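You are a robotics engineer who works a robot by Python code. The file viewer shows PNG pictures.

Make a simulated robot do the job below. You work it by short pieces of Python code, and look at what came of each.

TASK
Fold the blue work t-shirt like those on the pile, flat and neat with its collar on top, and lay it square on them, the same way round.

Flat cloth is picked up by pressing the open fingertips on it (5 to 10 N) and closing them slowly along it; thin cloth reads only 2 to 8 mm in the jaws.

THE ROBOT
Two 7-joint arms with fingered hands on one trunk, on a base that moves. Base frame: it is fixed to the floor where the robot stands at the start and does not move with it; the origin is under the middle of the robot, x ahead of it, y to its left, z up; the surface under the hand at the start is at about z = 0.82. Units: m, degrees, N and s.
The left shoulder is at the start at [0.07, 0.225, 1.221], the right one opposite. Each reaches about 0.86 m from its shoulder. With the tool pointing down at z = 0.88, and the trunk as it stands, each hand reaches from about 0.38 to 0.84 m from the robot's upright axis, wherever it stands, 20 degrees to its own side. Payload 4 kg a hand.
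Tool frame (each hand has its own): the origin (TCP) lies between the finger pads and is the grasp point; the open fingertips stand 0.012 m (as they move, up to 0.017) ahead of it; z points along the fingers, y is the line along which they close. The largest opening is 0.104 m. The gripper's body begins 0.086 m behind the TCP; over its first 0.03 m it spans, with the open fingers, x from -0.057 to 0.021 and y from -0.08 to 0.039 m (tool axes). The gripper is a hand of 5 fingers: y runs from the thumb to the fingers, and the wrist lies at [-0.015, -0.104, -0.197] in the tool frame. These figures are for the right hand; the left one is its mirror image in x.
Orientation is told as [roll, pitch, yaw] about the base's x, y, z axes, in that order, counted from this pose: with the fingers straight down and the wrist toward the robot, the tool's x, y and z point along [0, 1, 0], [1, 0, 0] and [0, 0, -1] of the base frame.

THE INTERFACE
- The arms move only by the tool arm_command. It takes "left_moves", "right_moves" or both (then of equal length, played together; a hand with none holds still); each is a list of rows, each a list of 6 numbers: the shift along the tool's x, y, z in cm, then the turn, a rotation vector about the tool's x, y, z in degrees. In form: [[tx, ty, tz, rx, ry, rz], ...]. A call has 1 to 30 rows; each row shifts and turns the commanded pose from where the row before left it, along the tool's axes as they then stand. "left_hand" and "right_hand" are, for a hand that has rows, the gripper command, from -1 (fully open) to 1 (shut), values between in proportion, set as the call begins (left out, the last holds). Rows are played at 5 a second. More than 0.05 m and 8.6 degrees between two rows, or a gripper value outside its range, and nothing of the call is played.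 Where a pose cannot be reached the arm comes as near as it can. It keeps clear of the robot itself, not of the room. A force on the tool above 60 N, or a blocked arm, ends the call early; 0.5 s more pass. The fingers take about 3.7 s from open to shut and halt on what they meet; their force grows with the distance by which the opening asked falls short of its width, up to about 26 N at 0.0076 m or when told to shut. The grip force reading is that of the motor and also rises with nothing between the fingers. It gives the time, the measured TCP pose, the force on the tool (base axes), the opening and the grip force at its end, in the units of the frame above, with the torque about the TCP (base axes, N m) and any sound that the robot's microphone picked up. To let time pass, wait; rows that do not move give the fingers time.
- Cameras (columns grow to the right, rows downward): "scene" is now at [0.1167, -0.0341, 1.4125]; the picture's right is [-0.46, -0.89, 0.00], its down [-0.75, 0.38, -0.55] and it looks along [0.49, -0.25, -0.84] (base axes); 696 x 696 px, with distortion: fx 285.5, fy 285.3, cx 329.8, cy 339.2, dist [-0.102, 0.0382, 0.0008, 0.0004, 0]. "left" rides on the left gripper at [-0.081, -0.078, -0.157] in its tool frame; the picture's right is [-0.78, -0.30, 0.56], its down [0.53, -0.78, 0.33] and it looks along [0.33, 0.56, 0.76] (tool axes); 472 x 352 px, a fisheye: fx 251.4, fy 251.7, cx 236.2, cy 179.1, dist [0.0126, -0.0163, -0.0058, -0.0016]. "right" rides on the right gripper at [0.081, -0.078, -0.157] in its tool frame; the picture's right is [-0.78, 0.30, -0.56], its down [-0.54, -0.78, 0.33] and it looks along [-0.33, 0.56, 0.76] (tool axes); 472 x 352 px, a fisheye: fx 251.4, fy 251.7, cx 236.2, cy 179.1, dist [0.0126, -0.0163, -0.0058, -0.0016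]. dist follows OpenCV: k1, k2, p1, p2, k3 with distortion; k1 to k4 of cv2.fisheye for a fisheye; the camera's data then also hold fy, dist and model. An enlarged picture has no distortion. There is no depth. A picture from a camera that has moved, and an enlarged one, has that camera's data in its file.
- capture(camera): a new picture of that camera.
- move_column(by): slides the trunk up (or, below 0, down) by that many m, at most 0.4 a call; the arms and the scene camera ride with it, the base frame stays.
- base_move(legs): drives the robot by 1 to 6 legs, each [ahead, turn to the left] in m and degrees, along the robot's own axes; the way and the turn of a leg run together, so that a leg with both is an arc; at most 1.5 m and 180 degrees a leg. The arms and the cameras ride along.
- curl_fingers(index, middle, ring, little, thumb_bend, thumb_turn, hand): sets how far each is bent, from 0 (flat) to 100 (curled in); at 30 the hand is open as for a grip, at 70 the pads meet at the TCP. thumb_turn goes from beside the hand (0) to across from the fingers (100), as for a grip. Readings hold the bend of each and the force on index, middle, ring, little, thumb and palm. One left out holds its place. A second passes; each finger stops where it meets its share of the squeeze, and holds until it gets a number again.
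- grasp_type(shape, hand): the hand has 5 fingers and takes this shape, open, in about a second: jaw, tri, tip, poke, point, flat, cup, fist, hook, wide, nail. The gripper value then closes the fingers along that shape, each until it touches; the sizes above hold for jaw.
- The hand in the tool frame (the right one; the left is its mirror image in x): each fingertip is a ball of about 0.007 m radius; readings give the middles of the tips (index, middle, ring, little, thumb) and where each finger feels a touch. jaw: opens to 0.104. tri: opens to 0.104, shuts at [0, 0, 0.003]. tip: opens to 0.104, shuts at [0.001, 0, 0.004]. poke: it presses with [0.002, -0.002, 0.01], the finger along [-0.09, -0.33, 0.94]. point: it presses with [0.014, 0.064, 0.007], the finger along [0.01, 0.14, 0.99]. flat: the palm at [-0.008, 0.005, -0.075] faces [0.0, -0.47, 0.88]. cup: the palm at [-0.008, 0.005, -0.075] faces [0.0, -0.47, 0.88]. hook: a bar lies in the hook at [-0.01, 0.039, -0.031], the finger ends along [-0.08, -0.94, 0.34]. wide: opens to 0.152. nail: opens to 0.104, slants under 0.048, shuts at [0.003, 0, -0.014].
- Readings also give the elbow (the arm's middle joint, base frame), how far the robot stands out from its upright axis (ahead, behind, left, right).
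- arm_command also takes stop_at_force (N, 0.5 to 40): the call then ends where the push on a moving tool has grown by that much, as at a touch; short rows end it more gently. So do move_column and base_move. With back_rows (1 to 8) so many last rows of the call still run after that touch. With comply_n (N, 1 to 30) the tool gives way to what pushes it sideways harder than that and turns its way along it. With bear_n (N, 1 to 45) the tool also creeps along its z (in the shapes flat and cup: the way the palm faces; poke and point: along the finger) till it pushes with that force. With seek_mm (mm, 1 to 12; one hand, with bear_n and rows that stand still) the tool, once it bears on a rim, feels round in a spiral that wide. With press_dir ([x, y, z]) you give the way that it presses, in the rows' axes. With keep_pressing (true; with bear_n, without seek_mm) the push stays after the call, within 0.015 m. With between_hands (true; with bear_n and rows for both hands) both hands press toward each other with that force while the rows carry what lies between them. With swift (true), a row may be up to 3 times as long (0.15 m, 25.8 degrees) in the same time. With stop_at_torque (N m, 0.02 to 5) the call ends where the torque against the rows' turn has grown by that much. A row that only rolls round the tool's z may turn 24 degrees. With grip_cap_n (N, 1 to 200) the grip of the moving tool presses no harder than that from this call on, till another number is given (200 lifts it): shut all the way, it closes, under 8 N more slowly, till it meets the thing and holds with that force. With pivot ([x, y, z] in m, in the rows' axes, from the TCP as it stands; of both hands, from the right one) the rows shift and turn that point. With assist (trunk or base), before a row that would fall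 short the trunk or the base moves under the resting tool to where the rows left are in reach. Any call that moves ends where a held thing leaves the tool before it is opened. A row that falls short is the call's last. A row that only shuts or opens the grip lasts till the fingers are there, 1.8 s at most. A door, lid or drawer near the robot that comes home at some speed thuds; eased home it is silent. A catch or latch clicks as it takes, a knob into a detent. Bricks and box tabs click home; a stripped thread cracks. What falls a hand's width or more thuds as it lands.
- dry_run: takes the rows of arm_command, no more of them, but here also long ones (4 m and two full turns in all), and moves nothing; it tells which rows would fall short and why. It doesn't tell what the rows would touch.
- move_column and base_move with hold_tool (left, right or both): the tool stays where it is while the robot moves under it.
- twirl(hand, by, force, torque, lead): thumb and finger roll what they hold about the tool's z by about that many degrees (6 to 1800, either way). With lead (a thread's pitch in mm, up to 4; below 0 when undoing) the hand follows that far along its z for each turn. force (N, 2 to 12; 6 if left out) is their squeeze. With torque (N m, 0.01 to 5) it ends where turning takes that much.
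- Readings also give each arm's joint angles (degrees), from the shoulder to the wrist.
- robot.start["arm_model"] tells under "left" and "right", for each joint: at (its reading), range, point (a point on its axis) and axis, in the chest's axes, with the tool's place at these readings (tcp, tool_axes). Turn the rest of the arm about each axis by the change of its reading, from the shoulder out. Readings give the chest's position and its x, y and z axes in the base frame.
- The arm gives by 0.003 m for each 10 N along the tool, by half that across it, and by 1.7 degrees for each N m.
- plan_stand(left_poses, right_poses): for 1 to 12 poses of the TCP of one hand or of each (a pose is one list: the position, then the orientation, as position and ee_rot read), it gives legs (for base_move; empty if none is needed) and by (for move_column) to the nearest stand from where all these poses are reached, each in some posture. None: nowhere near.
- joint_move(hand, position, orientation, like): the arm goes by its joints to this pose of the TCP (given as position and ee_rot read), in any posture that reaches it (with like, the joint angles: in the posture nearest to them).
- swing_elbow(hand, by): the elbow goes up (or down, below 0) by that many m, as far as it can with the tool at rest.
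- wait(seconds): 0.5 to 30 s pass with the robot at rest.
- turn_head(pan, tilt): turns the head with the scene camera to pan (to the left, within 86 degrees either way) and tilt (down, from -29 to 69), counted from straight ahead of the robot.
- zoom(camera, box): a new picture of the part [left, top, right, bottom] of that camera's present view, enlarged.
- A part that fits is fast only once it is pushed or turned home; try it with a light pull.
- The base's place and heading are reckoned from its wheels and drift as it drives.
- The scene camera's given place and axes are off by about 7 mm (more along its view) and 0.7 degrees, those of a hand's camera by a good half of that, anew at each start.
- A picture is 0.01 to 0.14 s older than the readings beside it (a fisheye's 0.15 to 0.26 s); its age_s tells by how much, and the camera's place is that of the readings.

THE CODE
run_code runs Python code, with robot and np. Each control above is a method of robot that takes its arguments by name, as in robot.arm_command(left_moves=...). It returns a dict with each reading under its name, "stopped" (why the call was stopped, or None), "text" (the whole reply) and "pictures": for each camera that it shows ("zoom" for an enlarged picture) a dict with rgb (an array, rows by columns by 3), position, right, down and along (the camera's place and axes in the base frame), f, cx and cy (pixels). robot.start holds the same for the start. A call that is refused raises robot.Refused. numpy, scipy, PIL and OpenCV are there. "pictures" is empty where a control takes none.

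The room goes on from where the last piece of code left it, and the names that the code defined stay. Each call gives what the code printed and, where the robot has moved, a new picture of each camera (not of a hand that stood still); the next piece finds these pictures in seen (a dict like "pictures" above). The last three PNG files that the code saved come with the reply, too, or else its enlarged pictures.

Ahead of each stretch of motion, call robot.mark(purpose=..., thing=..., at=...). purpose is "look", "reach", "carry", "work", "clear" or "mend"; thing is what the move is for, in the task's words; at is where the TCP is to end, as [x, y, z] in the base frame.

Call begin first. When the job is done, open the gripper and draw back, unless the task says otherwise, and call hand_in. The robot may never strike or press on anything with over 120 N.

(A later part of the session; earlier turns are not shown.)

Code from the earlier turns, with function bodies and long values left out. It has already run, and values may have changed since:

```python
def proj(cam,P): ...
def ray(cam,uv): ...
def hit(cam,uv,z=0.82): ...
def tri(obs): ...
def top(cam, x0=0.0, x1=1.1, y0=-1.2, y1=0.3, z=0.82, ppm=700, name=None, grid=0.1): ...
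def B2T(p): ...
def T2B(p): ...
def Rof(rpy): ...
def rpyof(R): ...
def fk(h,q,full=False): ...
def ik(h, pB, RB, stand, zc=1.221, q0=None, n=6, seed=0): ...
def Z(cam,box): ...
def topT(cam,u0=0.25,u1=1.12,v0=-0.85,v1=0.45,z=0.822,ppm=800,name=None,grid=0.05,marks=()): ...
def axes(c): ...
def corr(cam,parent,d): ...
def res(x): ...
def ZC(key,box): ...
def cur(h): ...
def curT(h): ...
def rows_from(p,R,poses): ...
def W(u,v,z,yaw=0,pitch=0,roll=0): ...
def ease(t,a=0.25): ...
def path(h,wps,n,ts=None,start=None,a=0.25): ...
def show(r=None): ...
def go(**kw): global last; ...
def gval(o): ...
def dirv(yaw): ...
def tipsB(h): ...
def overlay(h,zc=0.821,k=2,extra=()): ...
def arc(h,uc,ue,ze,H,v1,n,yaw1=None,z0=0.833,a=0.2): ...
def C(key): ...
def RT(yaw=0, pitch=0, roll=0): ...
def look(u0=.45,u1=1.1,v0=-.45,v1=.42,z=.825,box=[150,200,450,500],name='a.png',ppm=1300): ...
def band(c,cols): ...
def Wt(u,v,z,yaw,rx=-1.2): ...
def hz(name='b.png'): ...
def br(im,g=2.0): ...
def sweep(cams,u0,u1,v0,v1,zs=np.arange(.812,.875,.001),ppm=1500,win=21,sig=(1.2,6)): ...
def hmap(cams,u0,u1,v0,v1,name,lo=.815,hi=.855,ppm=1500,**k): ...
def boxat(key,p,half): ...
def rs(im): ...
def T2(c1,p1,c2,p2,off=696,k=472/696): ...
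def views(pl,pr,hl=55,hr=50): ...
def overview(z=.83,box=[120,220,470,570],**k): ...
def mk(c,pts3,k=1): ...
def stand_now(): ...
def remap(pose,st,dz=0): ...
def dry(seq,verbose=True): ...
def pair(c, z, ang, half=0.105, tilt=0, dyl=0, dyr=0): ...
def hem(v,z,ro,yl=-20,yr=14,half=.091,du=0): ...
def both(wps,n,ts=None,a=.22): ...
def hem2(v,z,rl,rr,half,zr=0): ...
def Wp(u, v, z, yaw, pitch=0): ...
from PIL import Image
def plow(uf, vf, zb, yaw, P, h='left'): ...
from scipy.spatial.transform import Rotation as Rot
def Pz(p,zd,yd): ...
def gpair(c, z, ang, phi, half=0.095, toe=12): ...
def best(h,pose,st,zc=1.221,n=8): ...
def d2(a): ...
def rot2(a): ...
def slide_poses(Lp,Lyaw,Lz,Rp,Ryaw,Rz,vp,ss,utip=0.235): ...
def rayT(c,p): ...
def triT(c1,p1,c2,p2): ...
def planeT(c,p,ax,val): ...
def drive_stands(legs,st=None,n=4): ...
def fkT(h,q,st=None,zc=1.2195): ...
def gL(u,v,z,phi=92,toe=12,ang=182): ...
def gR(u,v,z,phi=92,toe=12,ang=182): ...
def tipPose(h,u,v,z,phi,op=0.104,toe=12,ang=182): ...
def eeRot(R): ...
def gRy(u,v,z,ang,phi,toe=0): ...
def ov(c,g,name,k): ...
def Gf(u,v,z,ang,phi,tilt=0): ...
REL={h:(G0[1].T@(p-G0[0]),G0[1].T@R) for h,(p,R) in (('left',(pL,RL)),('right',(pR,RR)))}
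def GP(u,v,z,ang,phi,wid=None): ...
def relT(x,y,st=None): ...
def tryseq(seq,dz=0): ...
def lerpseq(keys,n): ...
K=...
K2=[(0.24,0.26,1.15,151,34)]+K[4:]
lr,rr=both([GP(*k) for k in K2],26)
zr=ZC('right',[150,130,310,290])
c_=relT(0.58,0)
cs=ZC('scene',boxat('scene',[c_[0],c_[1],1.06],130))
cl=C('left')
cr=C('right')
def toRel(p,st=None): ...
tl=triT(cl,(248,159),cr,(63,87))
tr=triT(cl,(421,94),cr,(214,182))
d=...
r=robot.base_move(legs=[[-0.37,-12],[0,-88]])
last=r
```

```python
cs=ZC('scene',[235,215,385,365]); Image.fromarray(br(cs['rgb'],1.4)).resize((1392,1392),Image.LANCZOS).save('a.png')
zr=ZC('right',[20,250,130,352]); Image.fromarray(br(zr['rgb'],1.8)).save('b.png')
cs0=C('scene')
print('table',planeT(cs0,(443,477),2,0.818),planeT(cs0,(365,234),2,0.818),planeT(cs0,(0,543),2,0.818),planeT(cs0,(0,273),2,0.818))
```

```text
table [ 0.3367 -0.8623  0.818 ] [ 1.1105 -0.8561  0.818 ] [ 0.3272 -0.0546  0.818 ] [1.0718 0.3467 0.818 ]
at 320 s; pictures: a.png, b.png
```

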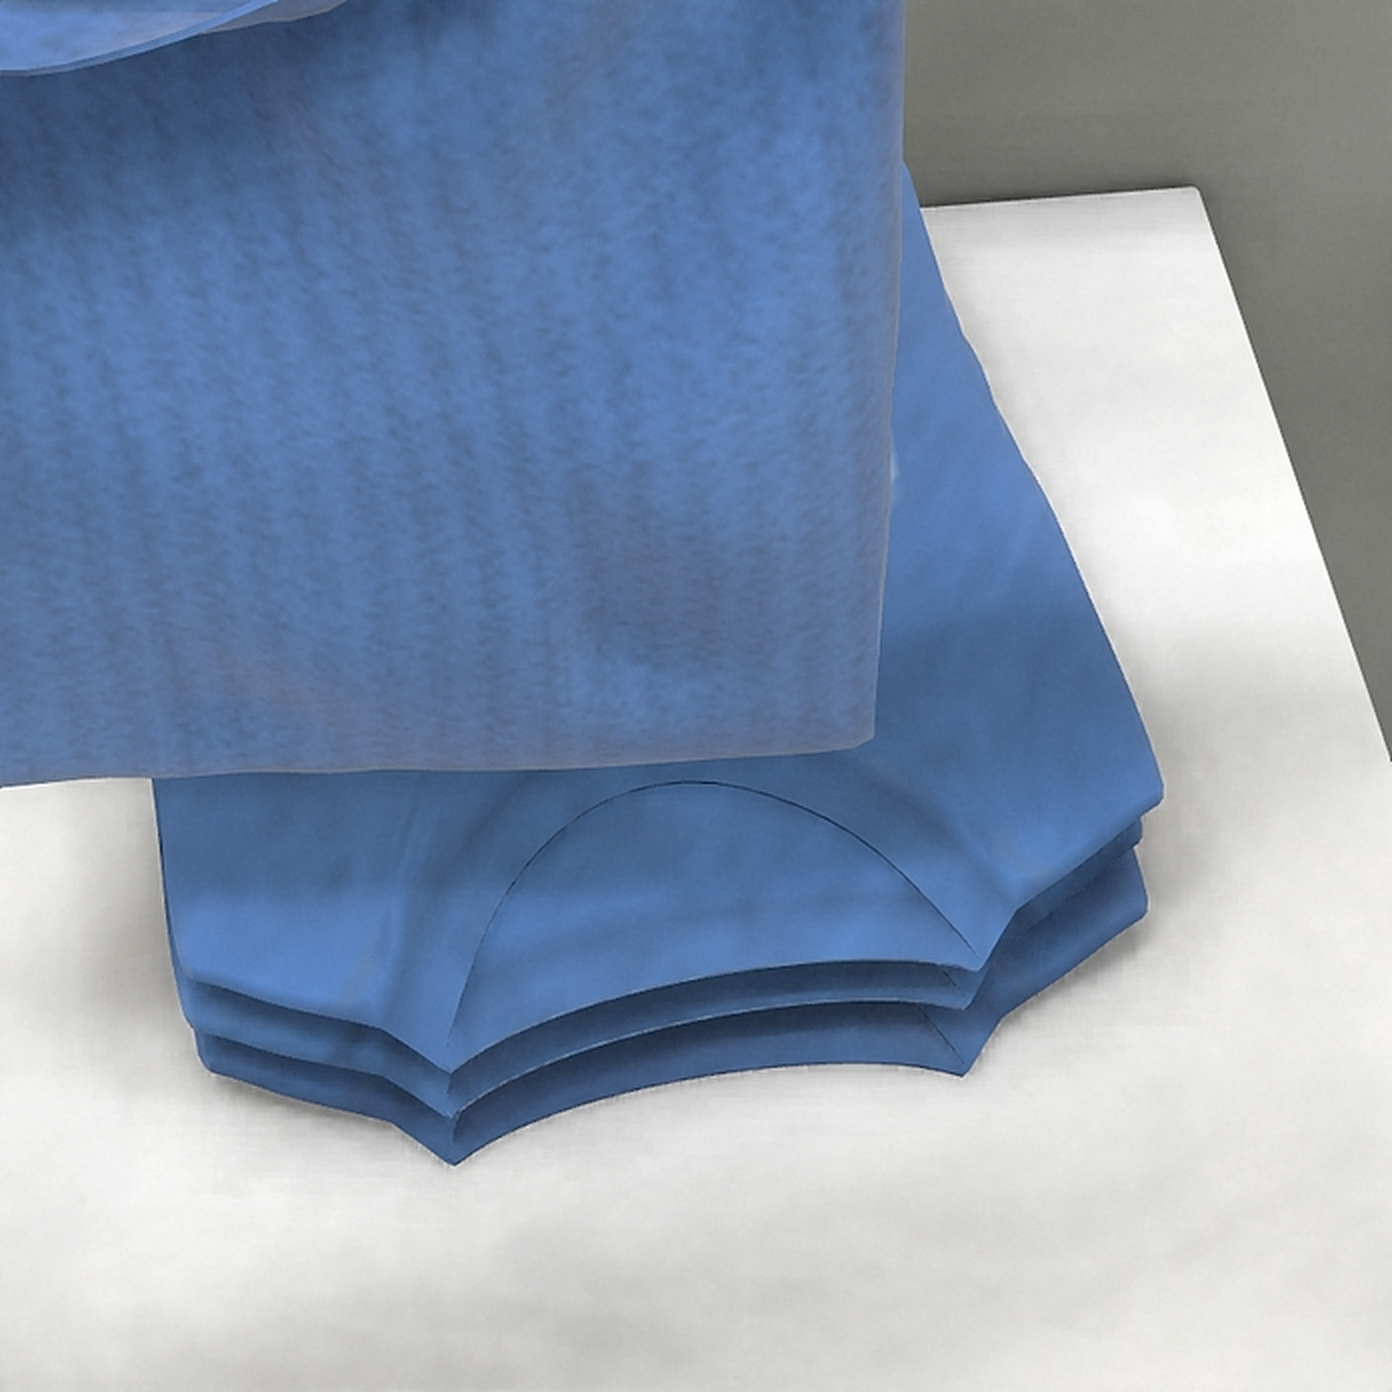

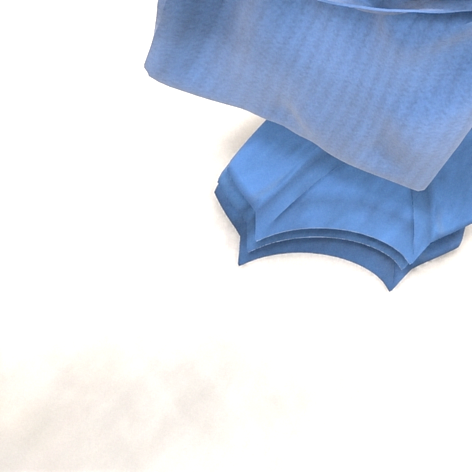

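```python
print(zr['rgb'].shape)
for n,a,b in [('top tip L',(449,1072),(256,243)),('top tip R',(980,970),(409,265)),('bot tip L',(454,1165),(239,265)),('bot tip R',(963,1076),(390,291)),('fold R',(870,742),(421,190))]:
    print(n,triT(cs,np.array(a)/2,zr,b))
print('fold L',triT(cs0,(207,296),zr,(146,70)))
for z in (0.86,0.87):
    print(z,[planeT(cs,np.array(p)/2,2,z) for p in [(449,1072),(980,970),(187,975),(1163,793),(905,160),(1040,490),(153,780)]])
print([planeT(cs,np.array(p)/2,2,0.822) for p in [(454,1165),(963,1076),(205,1066),(1146,912)]],planeT(cs,np.array((1197,187))/2,2,0.818))
```

```text
(472, 472, 3)
top tip L (array([ 0.7025, -0.5658,  0.8563]), 0.0007)
top tip R (array([ 0.7222, -0.7111,  0.8534]), 0.0038)
bot tip L (array([ 0.7014, -0.5607,  0.8144]), 0.0025)
bot tip R (array([ 0.7167, -0.7077,  0.8119]), 0.0021)
fold R (array([ 0.7454, -0.683 ,  0.9235]), 0.0037)
fold L (array([ 0.7248, -0.4205,  0.9734]), 0.0015)
0.86 [array([ 0.6997, -0.5665,  0.86  ]), array([ 0.7174, -0.712 ,  0.86  ]), array([ 0.7411, -0.4964,  0.86  ]), array([ 0.7757, -0.7738,  0.86  ]), array([ 1.0819, -0.7378,  0.86  ]), array([ 0.9068, -0.7585,  0.86  ]), array([ 0.8145, -0.4846,  0.86  ])]
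0.87 [array([ 0.6922, -0.5676,  0.87  ]), array([ 0.7096, -0.7105,  0.87  ]), array([ 0.7328, -0.4987,  0.87  ]), array([ 0.7668, -0.7712,  0.87  ]), array([ 1.0675, -0.7358,  0.87  ]), array([ 0.8956, -0.7562,  0.87  ]), array([ 0.805 , -0.4872,  0.87  ])]
[array([ 0.6959, -0.5628,  0.822 ]), array([ 0.7096, -0.7074,  0.822 ]), array([ 0.7384, -0.4934,  0.822 ]), array([ 0.7631, -0.77  ,  0.822 ])] [ 1.1131 -0.8535  0.818 ]
at 320 s; pictures: none, as the robot has not moved
```

```python
PA=7.0; fdir=d2(PA); ldir=d2(PA+90)
ptip=np.array([0.712,-0.639])
Cfin=ptip+0.046*fdir-0.011*ldir
def LP(s,z,phi,lay,lat=0,half=0.098,ang=PA):
    # s: distance of the grips' middle from the final place along the pile; lay 0 hanging .. 1 lying
    c=Cfin+s*fdir+lat*ldir
    p,R=Gf(c[0],c[1],z,ang,phi)
    f=np.r_[d2(ang),0]; l=np.r_[d2(ang+90),0]
    off=(1-lay)*(0.004*f+np.array([0,0,-0.030]))+lay*(0.025*f)
    return tuple((T2B(np.r_[c,z]+sg*(half*l+off/2)),R@REL[h][1]) for h,sg in (('left',1),('right',-1)))
def tryP(P):
    lr=rows_from(*cur('left'),[p[0] for p in P]); rr=rows_from(*cur('right'),[p[1] for p in P])
    print([l[:420] for l in robot.dry_run(left_moves=lr,right_moves=rr)['text'].split('\n') if 'fingertips' not in l])
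LAY=[(0.215,1.105,-47,0.1),(0.14,1.04,-52,0.25),(0.065,0.965,-57,0.55),(0.012,0.915,-61,0.9),(0,0.90,-62,1)]
tryP([LP(0.14,1.20,-43,0),LP(0.282,1.165,-44,0),LP(0.282,1.14,-44,0)]+[LP(*k) for k in LAY]+[LP(-0.08,0.89,-62,1),LP(-0.12,0.95,-50,1)])
for k in [(0.282,1.165,-44,0),(0,0.90,-62,1)]:
    P=LP(*k)
    for h,p,q0 in (('left',P[0],last['left_joint angles']),('right',P[1],last['right_joint angles'])):
        q,c,pts=ik(h,p[0],p[1],stand_now(),zc=1.2185,q0=np.array(q0),n=1); print(h,np.round(B2T(p[0]),3),np.round(q),'%.0e'%c,np.round(pts[3],2),np.round(pts[5],3))
```

```text
['every row is in reach']
left [ 1.029 -0.512  1.15 ] [ 86.   6. -81.  41.  13. -27.  79.] 8e-06 [ 0.54 -0.34  1.2 ] [ 0.817 -0.476  1.21 ]
right [ 1.049 -0.707  1.18 ] [ 86.  22. -71.  48.  38. -24.  44.] 7e-07 [ 0.57 -0.91  1.2 ] [ 0.849 -0.781  1.249]
left [ 0.759 -0.546  0.9  ] [ 48.  25. -95.  91. -60. -71. 123.] 9e-06 [ 0.42 -0.25  1.01] [ 0.539 -0.511  0.893]
right [ 0.759 -0.743  0.9  ] [ 36.  49. -80. 102. -70. -57. 129.] 1e-06 [ 0.41 -1.06  1.03] [ 0.548 -0.818  0.902]
at 320 s; pictures: scene
```

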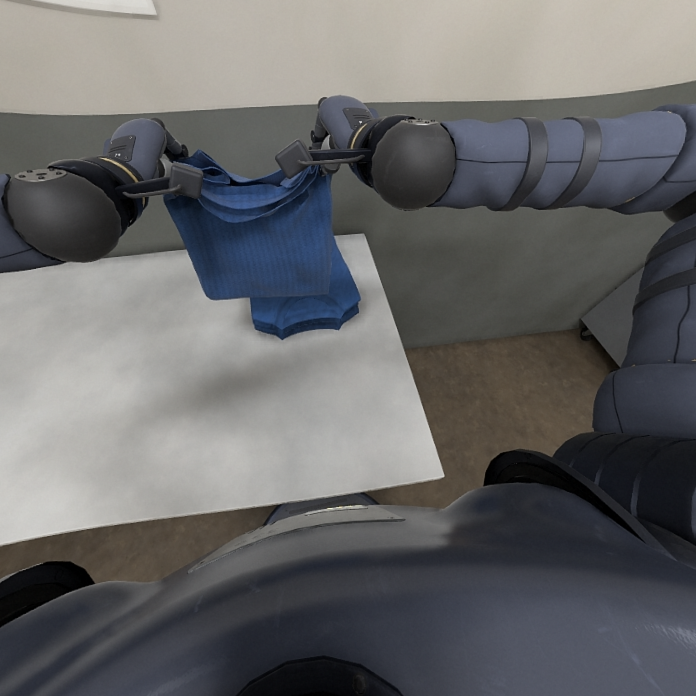

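```python
robot.mark(purpose="carry",thing="blue work t-shirt",at=list(T2B([Cfin[0],Cfin[1],0.90])))
lr,rr=both([LP(0.13,1.205,-43,0,lat=0.025),LP(0.292,1.168,-44,0)],16,a=0.45)
print(np.abs(np.array(lr)).max(0))
d=robot.dry_run(left_moves=lr,right_moves=rr)['text']; print(d[:200])
if d.startswith('every'):
    r=go(left_moves=lr,right_moves=rr)
print(last['left_fingertips'],last['right_fingertips'])
cs=ZC('scene',[225,175,385,335]); Image.fromarray(br(cs['rgb'],1.4)).resize((1392,1392),Image.LANCZOS).save('a.png')
zr=ZC('right',[20,250,130,352]); Image.fromarray(br(zr['rgb'],1.4)).resize((944,944),Image.LANCZOS).save('b.png')
```

```text
[0.3693 1.9451 2.946  0.2439 0.3213 0.2333]
every row is in reach
left fingertips at the last pose, as now bent (base frame): [[0.779, -0.87, 1.155], [0.785, -0.854, 1.151], [0.786, -0.836, 1.147], [0.786, -0.819, 1.155], [0.767, -0.863, 1.142]
stopped None clock 324.3 base [ 0.1609 -0.6219] 5.3 chest z 1.218
left [ 1.0385 -0.512   1.1528] [-14.5 -44.4   7.6] F [-1.9, 2.9, -4.6] open 0.0 grip 11.8 ff [0.0, 0.0, 0.0, 0.0, 0.1, 0.1] q [94.8, 4.2, -106.5, 37.4, 21.5, -22.4, 97.5] elb [ 0.5407 -0.3556  1.24  ]
right [ 1.0584 -0.7067  1.1825] [  9.9 -42.7   6.7] F [-0.6, -1.8, -2.6] open 0.0 grip 12.3 ff [0.0, 0.0, 0.0, 0.1, 0.1, 0.0] q [99.0, 20.2, -106.0, 43.9, 45.2, -14.5, 68.7] elb [ 0.5743 -0.9055  1.262 ]
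  > left joints allow a turn about the tool's z of: [40.0, -40.0]
  > right joints allow a turn about the tool's z of: [60.0, 0.0]
[[-0.0071, 0.0067, 0.0047], [0.0107, 0.0044, 0.0051], [0.0275, -0.0015, 0.0011], [0.042, 0.0022, -0.0117], [-0.0035, -0.0129, 0.0041]] [[0.0073, 0.0042, 0.004], [-0.0108, 0.0051, 0.0056], [-0.0275, 0.0012, 0.0005], [-0.0426, 0.0017, -0.0121], [-0.0037, -0.0135, 0.0031]]
at 325 s; pictures: scene, right, left, a.png, b.png
```

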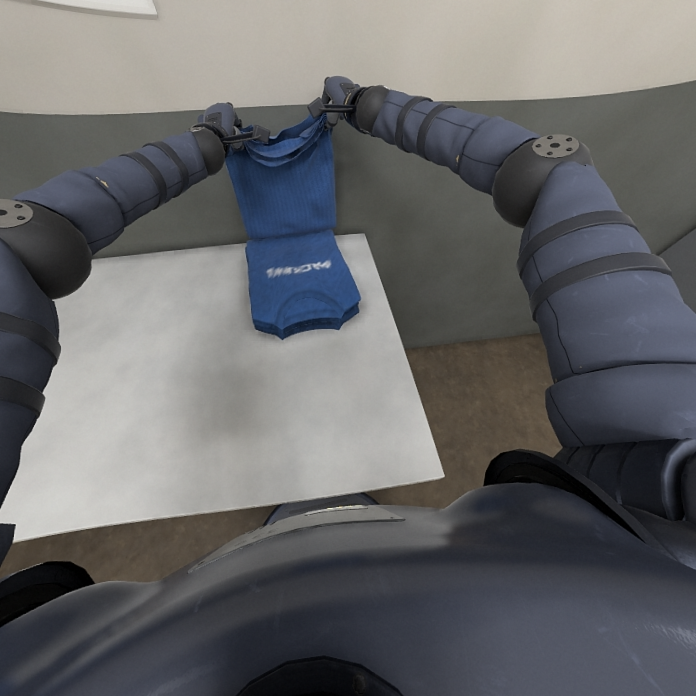

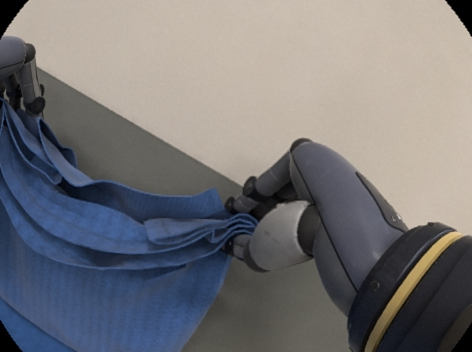

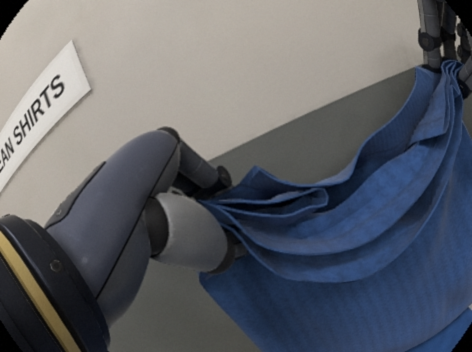

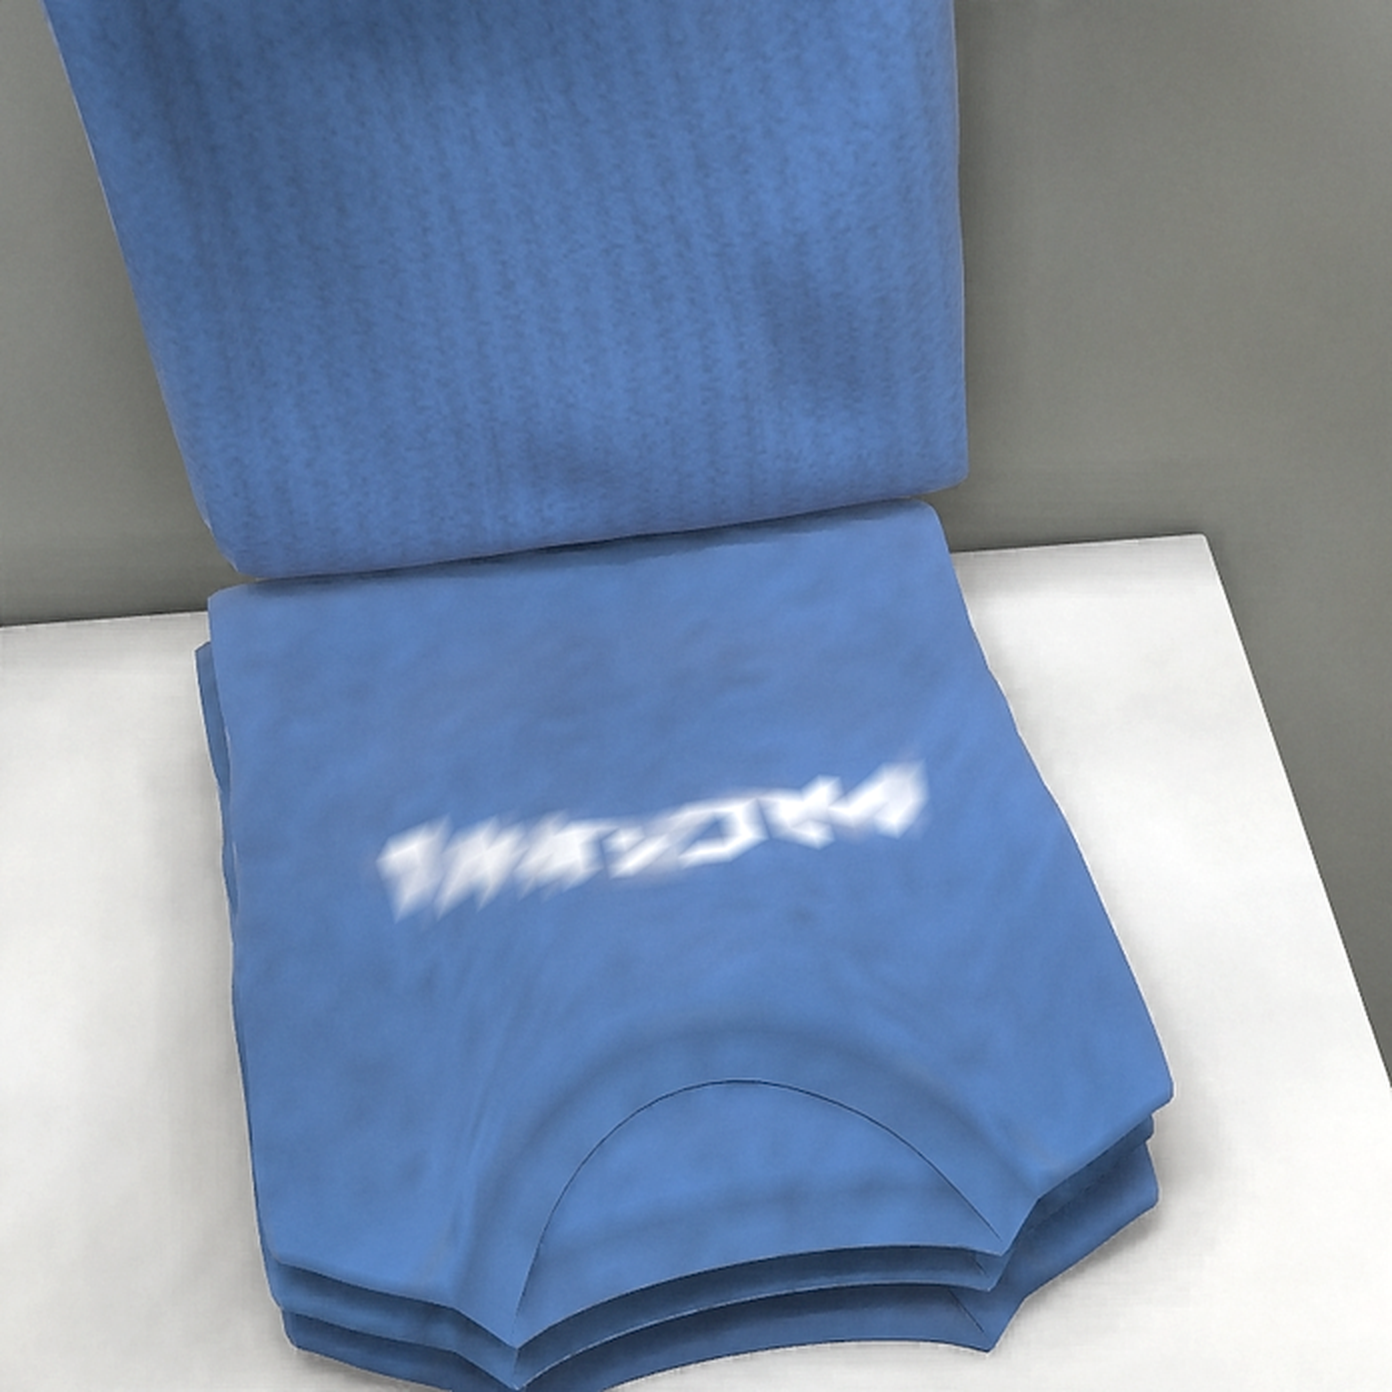

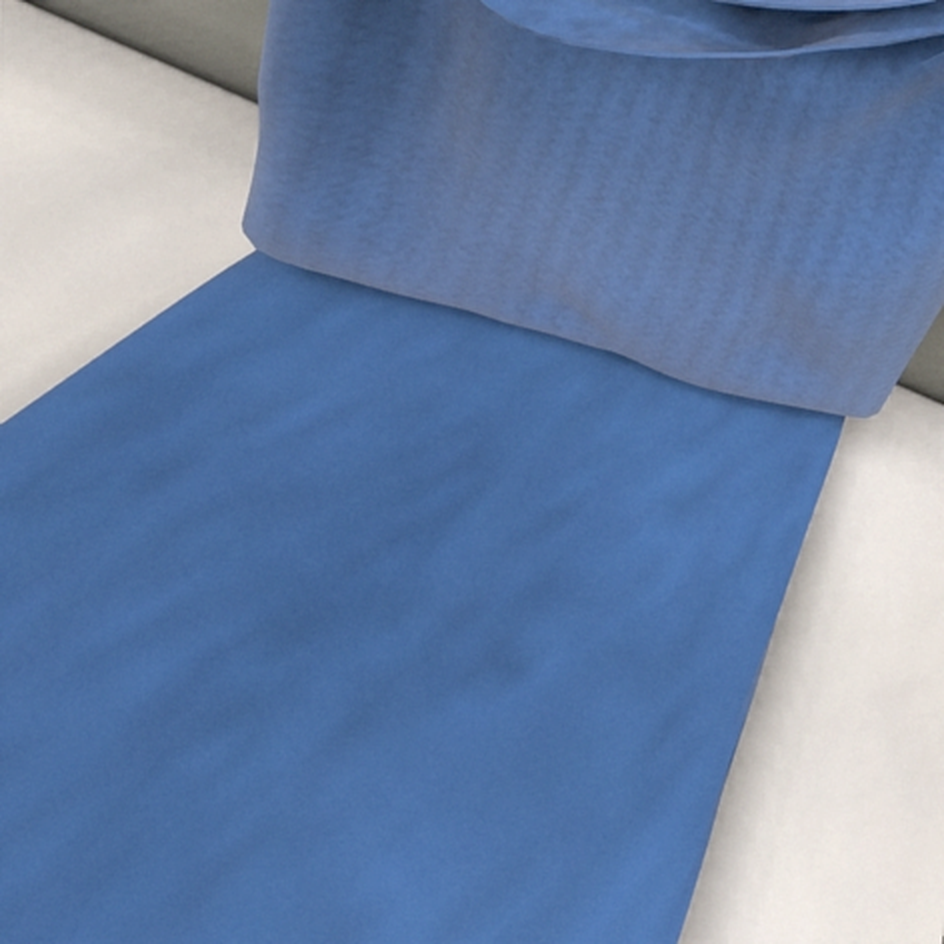

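```python
def PF(p): # pile frame: along from the collar tips, lateral, z
    d=np.array(p[:2])-ptip; return np.round([d@fdir,d@ldir,p[2]],3)
fl=triT(cs,np.array((236,570))/2,zr,np.array((250,243))/2); fr=triT(cs,np.array((963,483))/2,zr,np.array((872,417))/2)
print('fold',PF(fl[0]),fl[1],PF(fr[0]),fr[1])
for z in (0.86,0.868):
    print(z,[PF(planeT(cs,np.array(p)/2,2,z)) for p in [(210,594),(932,502),(518,1346),(1003,1255),(270,1253),(1172,1095),(233,950),(1060,835)]])
print('zr edges',[PF(planeT(zr,np.array(p)/2,2,0.862)) for p in [(255,252),(0,424),(845,418),(685,940)]])
```

```text
fold [0.332 0.121 0.897] 0.0096 [ 0.338 -0.148  0.882] 0.0028
0.86 [array([0.368, 0.132, 0.86 ]), array([ 0.36 , -0.143,  0.86 ]), array([-0.003,  0.073,  0.86 ]), array([-0.004, -0.073,  0.86 ]), array([0.049, 0.139, 0.86 ]), array([ 0.045, -0.141,  0.86 ]), array([0.179, 0.139, 0.86 ]), array([ 0.168, -0.139,  0.86 ])]
0.868 [array([0.356, 0.131, 0.868]), array([ 0.349, -0.14 ,  0.868]), array([-0.009,  0.073,  0.868]), array([-0.01 , -0.071,  0.868]), array([0.042, 0.138, 0.868]), array([ 0.039, -0.138,  0.868]), array([0.17 , 0.138, 0.868]), array([ 0.16 , -0.136,  0.868])]
zr edges [array([0.35 , 0.139, 0.862]), array([0.294, 0.141, 0.862]), array([ 0.345, -0.137,  0.862]), array([ 0.223, -0.136,  0.862])]
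at 325 s; pictures: none, as the robot has not moved
```

```python
keys=[(0.299,1.150,-44,0,0.012),(0.275,1.130,-45,0.03,0.012),(0.222,1.097,-47,0.1,0.011),(0.145,1.035,-51,0.25,0.009),(0.072,0.968,-56,0.55,0.006),(0.035,0.938,-58,0.78,0.005)]
ts=[0.14,0.28,0.43,0.63,0.85,1.0]
try:
    lr,rr=both([LP(*k) for k in keys],24,ts=ts,a=0.12)
except Exception as e:
    print('err',e); lr,rr=both([LP(*k) for k in keys],24)
p,R=cur('left')
for rw in lr:
    p=p+R@np.array(rw[:3])/100; R=R@Rot.from_rotvec(rw[3:],degrees=True).as_matrix(); print(PF(B2T(p)),end=' ')
d=robot.dry_run(left_moves=lr,right_moves=rr)['text']; print(d[:300])
```

```text
[0.341 0.087 1.152] [0.344 0.09  1.149] [0.347 0.094 1.144] [0.347 0.098 1.137] [0.345 0.1   1.131] [0.338 0.1   1.125] [0.327 0.099 1.118] [0.315 0.099 1.11 ] [0.299 0.099 1.1  ] [0.28  0.098 1.089] [0.263 0.098 1.078] [0.245 0.097 1.064] [0.226 0.097 1.049] [0.208 0.096 1.034] [0.191 0.096 1.02 ] [0.175 0.095 1.006] [0.16  0.094 0.991] [0.145 0.094 0.978] [0.131 0.093 0.965] [0.118 0.093 0.955] [0.107 0.092 0.946] [0.098 0.092 0.939] [0.093 0.092 0.936] [0.091 0.092 0.935] every row is in reach
left fingertips at the last pose, as now bent (base frame): [[0.54, -0.801, 0.938], [0.548, -0.785, 0.935], [0.549, -0.768, 0.93], [0.547, -0.75, 0.937], [0.531, -0.795, 0.922]]
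right fingertips at the last pose, as now bent (base frame): [[0.473, -0.971, 0.943], [0.473, -0.989
at 325 s; pictures: scene
```

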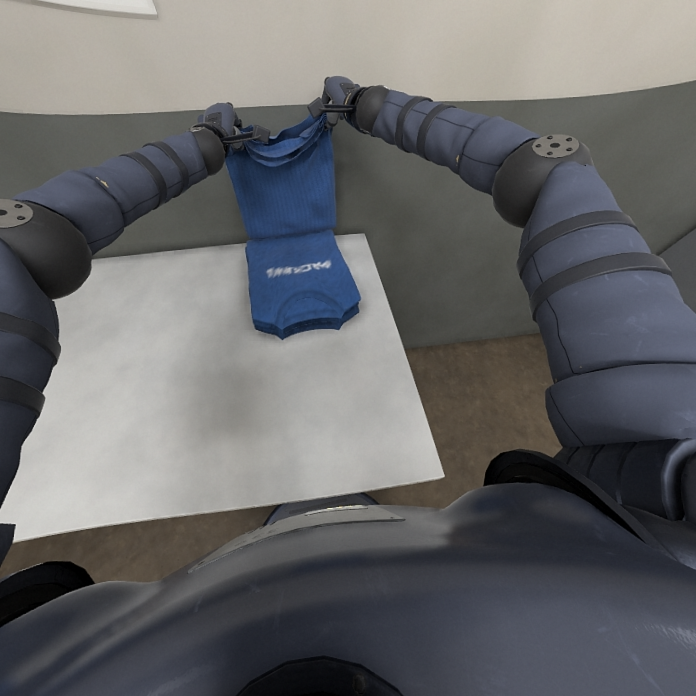

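```python
r=go(left_moves=lr,right_moves=rr)
print(last['left_fingertips'],last['right_fingertips'])
cs=ZC('scene',[225,205,385,365]); Image.fromarray(br(cs['rgb'],1.4)).resize((1392,1392),Image.LANCZOS).save('a.png')
cl=C('left'); cr=C('right'); Image.fromarray(br(np.hstack([cl['rgb'],cr['rgb']]),1.6)).resize((1888,704),Image.LANCZOS).save('b.png')
```

```text
stopped None clock 330.1 base [ 0.1609 -0.6219] 5.3 chest z 1.2176
left [ 0.7919 -0.537   0.9351] [-15.  -58.8   8.3] F [-0.5, -0.5, -1.5] open 0.0 grip 12.1 ff [0.0, 0.0, 0.0, 0.0, 0.0, 0.0] q [64.3, 25.4, -107.2, 94.2, -42.6, -74.5, 125.5] elb [ 0.4735 -0.2414  1.08  ]
right [ 0.7952 -0.7336  0.9412] [ 10.3 -57.1   6.6] F [-0.7, -2.4, -3.5] open 0.0 grip 11.4 ff [0.0, 0.0, 0.0, 0.0, 0.0, 0.0] q [40.2, 49.3, -74.7, 104.9, -55.7, -49.5, 118.7] elb [ 0.4276 -1.0611  1.0461]
  > left joints allow a turn about the tool's z of: [320.0, -140.0]
  > right joints allow a turn about the tool's z of: [180.0, -120.0]
[[-0.0065, 0.0068, 0.0056], [0.0107, 0.0044, 0.0051], [0.0275, -0.0015, 0.0011], [0.042, 0.0022, -0.0117], [-0.0034, -0.0117, 0.0038]] [[0.0073, 0.0042, 0.004], [-0.0108, 0.0051, 0.0056], [-0.0275, 0.0012, 0.0005], [-0.0426, 0.0017, -0.0121], [-0.0037, -0.0135, 0.0031]]
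at 330 s; pictures: scene, right, left, a.png, b.png
```

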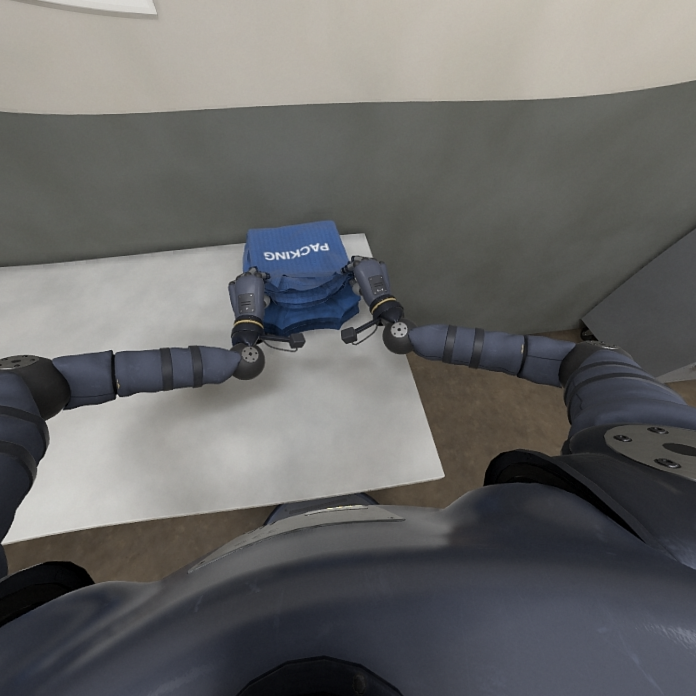

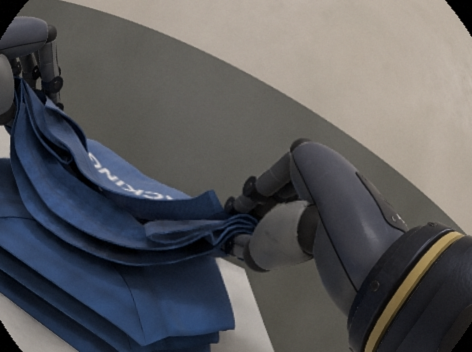

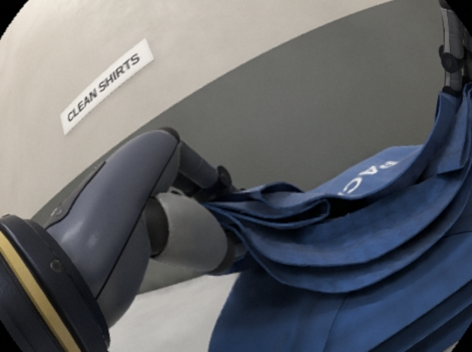

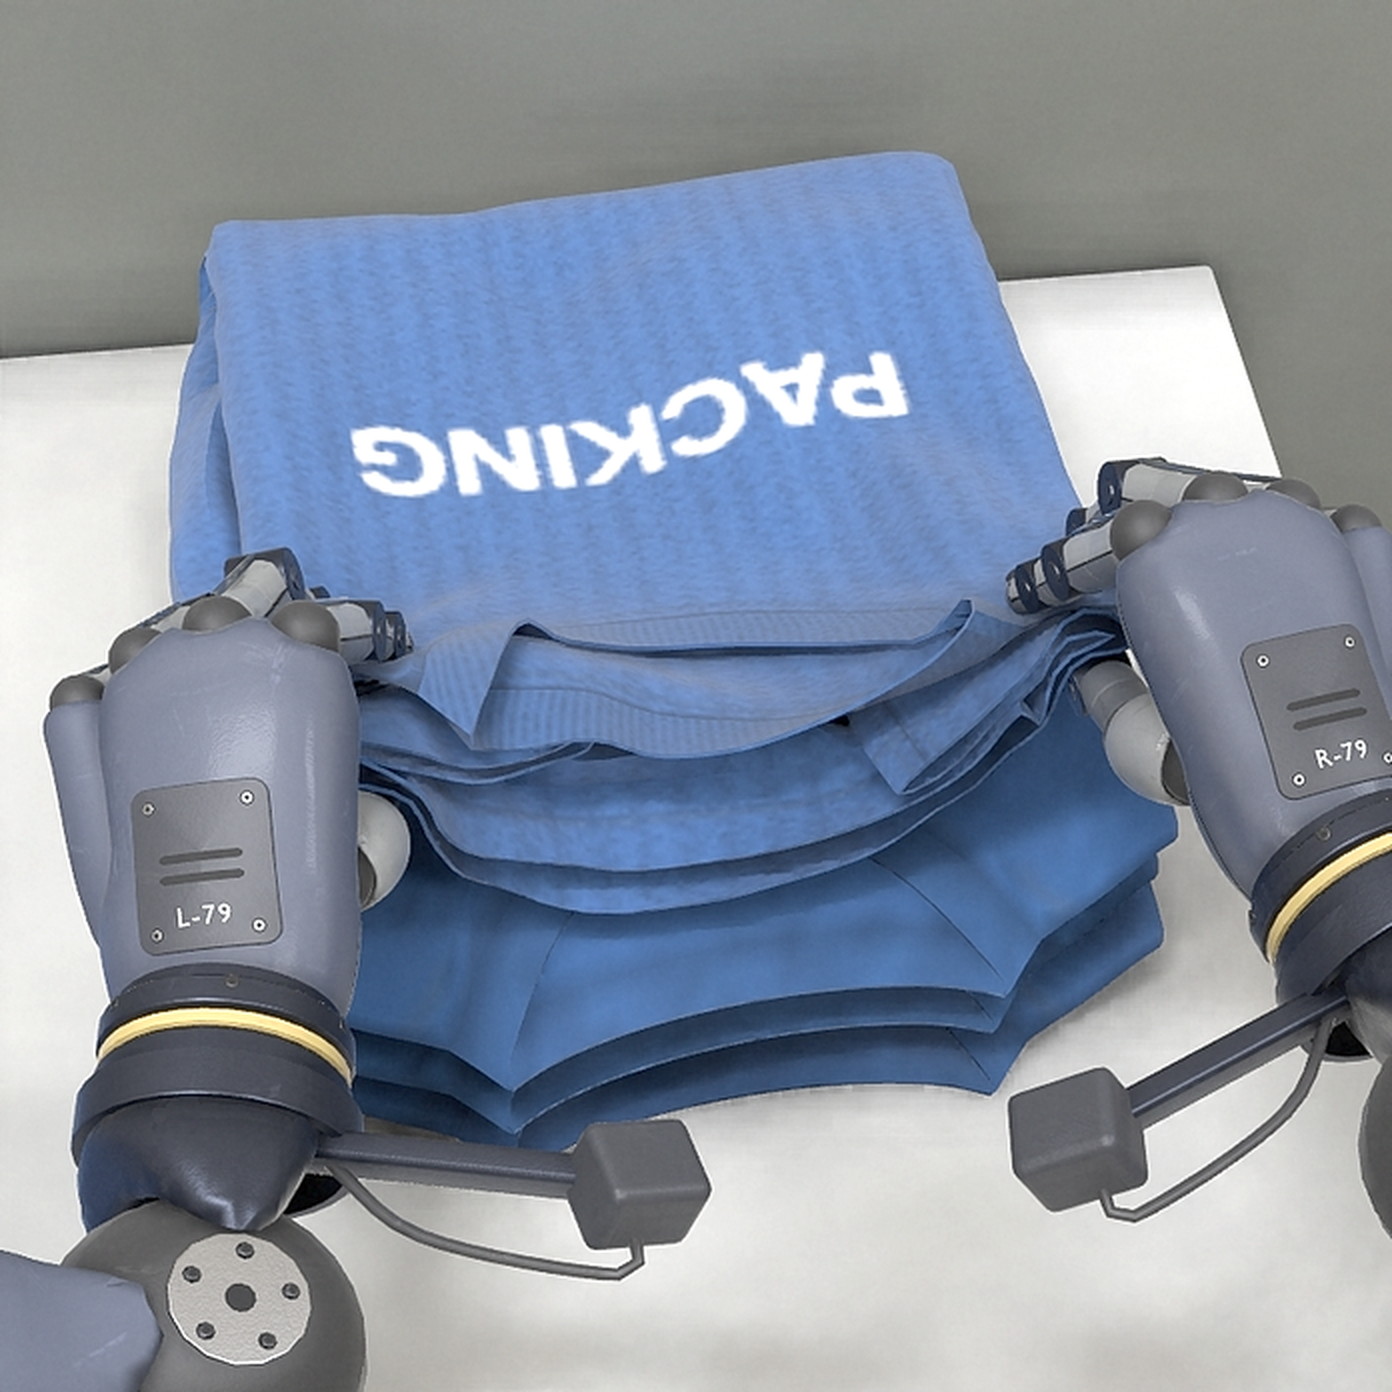

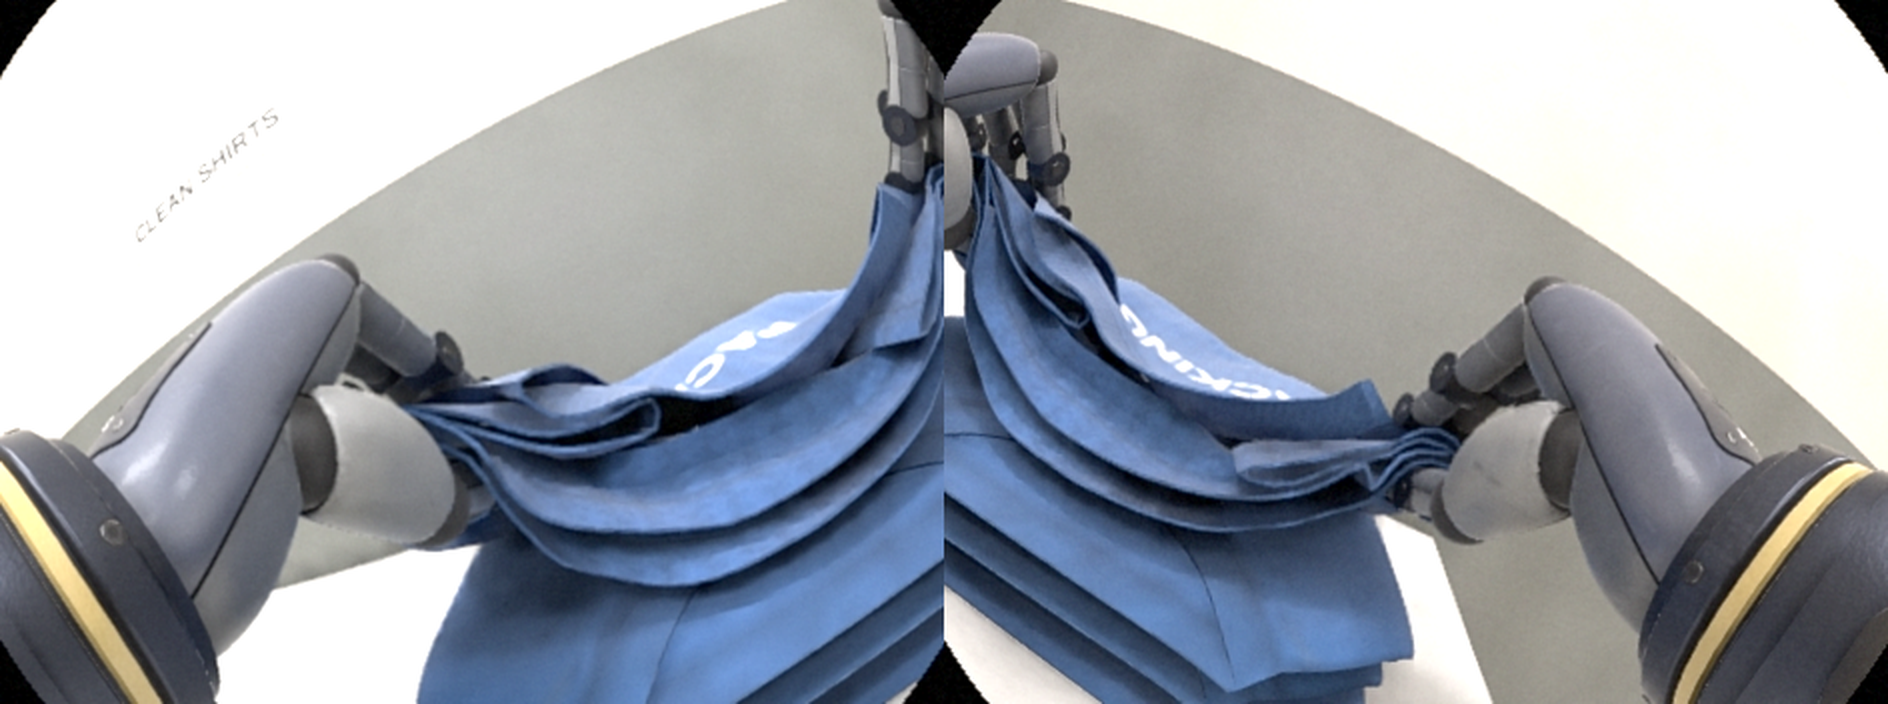

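```python
for z in (0.885,0.90):
    print(z,[PF(planeT(cs,np.array(p)/2,2,z)) for p in [(217,224),(945,157),(240,540),(1078,500)]])
print('hem side',[PF(planeT(cs,np.array(p)/2,2,0.875)) for p in [(170,480),(172,580),(200,290)]])
print('far R',PF(triT(cs,np.array((930,155))/2,cl,np.array((850,288))/2)[0]))
print('far L',PF(triT(cs,np.array((222,222))/2,cr,np.array((1122-944,278))/2)[0]))
print('G',triT(cs,np.array((400,470))/2,cr,np.array((1132-944,320))/2)[1],PF(triT(cs,np.array((400,470))/2,cr,np.array((1132-944,320))/2)[0]))
print('P',PF(triT(cs,np.array((880,390))/2,cl,np.array((775,333))/2)[0]))
print('tipL',PF(triT(cs,np.array((474,748))/2,cl,np.array((523,398))/2)[0]),'tipR',PF(triT(cs,np.array((966,600))/2,cl,np.array((879,186))/2)[0]))
print('hem low',PF(triT(cs,np.array((620,913))/2,cl,np.array((680,584))/2)[0]))
print('TCP',PF(curT('left')[0]),PF(curT('right')[0]))
```

```text
0.885 [array([0.391, 0.118, 0.885]), array([ 0.369, -0.149,  0.885]), array([0.218, 0.125, 0.885]), array([ 0.173, -0.144,  0.885])]
0.9 [array([0.367, 0.117, 0.9  ]), array([ 0.347, -0.143,  0.9  ]), array([0.2  , 0.123, 0.9  ]), array([ 0.156, -0.139,  0.9  ])]
hem side [array([0.266, 0.147, 0.875]), array([0.216, 0.149, 0.875]), array([0.368, 0.129, 0.875])]
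far R [ 0.267 -0.148  0.92 ]
far L [0.319 0.121 0.924]
G 0.0037 [0.214 0.069 0.907]
P [ 0.223 -0.088  0.901]
tipL [0.044 0.064 0.948] tipR [ 0.056 -0.076  0.958]
hem low [0.034 0.039 0.884]
TCP [0.092 0.091 0.935] [ 0.071 -0.104  0.941]
at 330 s; pictures: none, as the robot has not moved
```

```python
keys=[(0.012,0.934,-60,0.9,0.005),(0.003,0.922,-61,1.0,0.005),(0.003,0.895,-62,1.0,0.005)]
lr,rr=both([LP(*k) for k in keys],11,ts=[0.35,0.55,1.0],a=0.2)
d=robot.dry_run(left_moves=lr,right_moves=rr)['text']; print(d[:100])
if d.startswith('every'): r=go(left_moves=lr,right_moves=rr)
print([PF(B2T(p)) for p in tipsB('left')],[PF(B2T(p)) for p in tipsB('right')])
cs=ZC('scene',[225,205,385,365]); Image.fromarray(br(cs['rgb'],1.4)).resize((1392,1392),Image.LANCZOS).save('a.png')
cl=C('left'); cr=C('right'); Image.fromarray(br(np.hstack([cl['rgb'],cr['rgb']]),1.6)).resize((1888,704),Image.LANCZOS).save('b.png')
```

```text
every row is in reach
left fingertips at the last pose, as now bent (base frame): [[0.511, -0.793, 0
stopped None clock 332.9 base [ 0.1609 -0.6219] 5.3 chest z 1.2184
left [ 0.7607 -0.5398  0.896 ] [-15.  -62.3   7.9] F [0.0, -0.8, 1.2] open 0.0 grip 11.8 ff [0.1, 0.0, 0.1, 0.1, 0.4, 0.1] q [59.1, 23.7, -111.2, 90.9, -51.0, -80.0, 129.8] elb [ 0.4624 -0.2513  1.053 ]
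right [ 0.7606 -0.7383  0.8976] [ 10.6 -61.2   6.6] F [-1.8, -1.4, 2.5] open 0.0 grip 11.7 ff [0.0, 0.0, 0.1, 0.0, 3.1, 0.0] q [33.7, 48.3, -77.6, 101.1, -71.3, -55.5, 129.2] elb [ 0.4072 -1.0585  1.026 ]
  > left_touch: [-, -, -, -, [-0.0013, -0.0184, 0.0074]]
  > right_touch: [-, -, -, -, [-0.0012, -0.0213, 0.0052]]
  > left joints allow a turn about the tool's z of: [130.0, -130.0]
  > right joints allow a turn about the tool's z of: [180.0, -130.0]
[array([0.067, 0.085, 0.9  ]), array([0.069, 0.102, 0.896]), array([0.067, 0.119, 0.891]), array([0.06 , 0.136, 0.898]), array([0.057, 0.088, 0.884])] [array([ 0.041, -0.097,  0.899]), array([ 0.047, -0.115,  0.897]), array([ 0.041, -0.132,  0.896]), array([ 0.033, -0.149,  0.901]), array([ 0.034, -0.108,  0.885])]
at 333 s; pictures: scene, right, left, a.png, b.png
```

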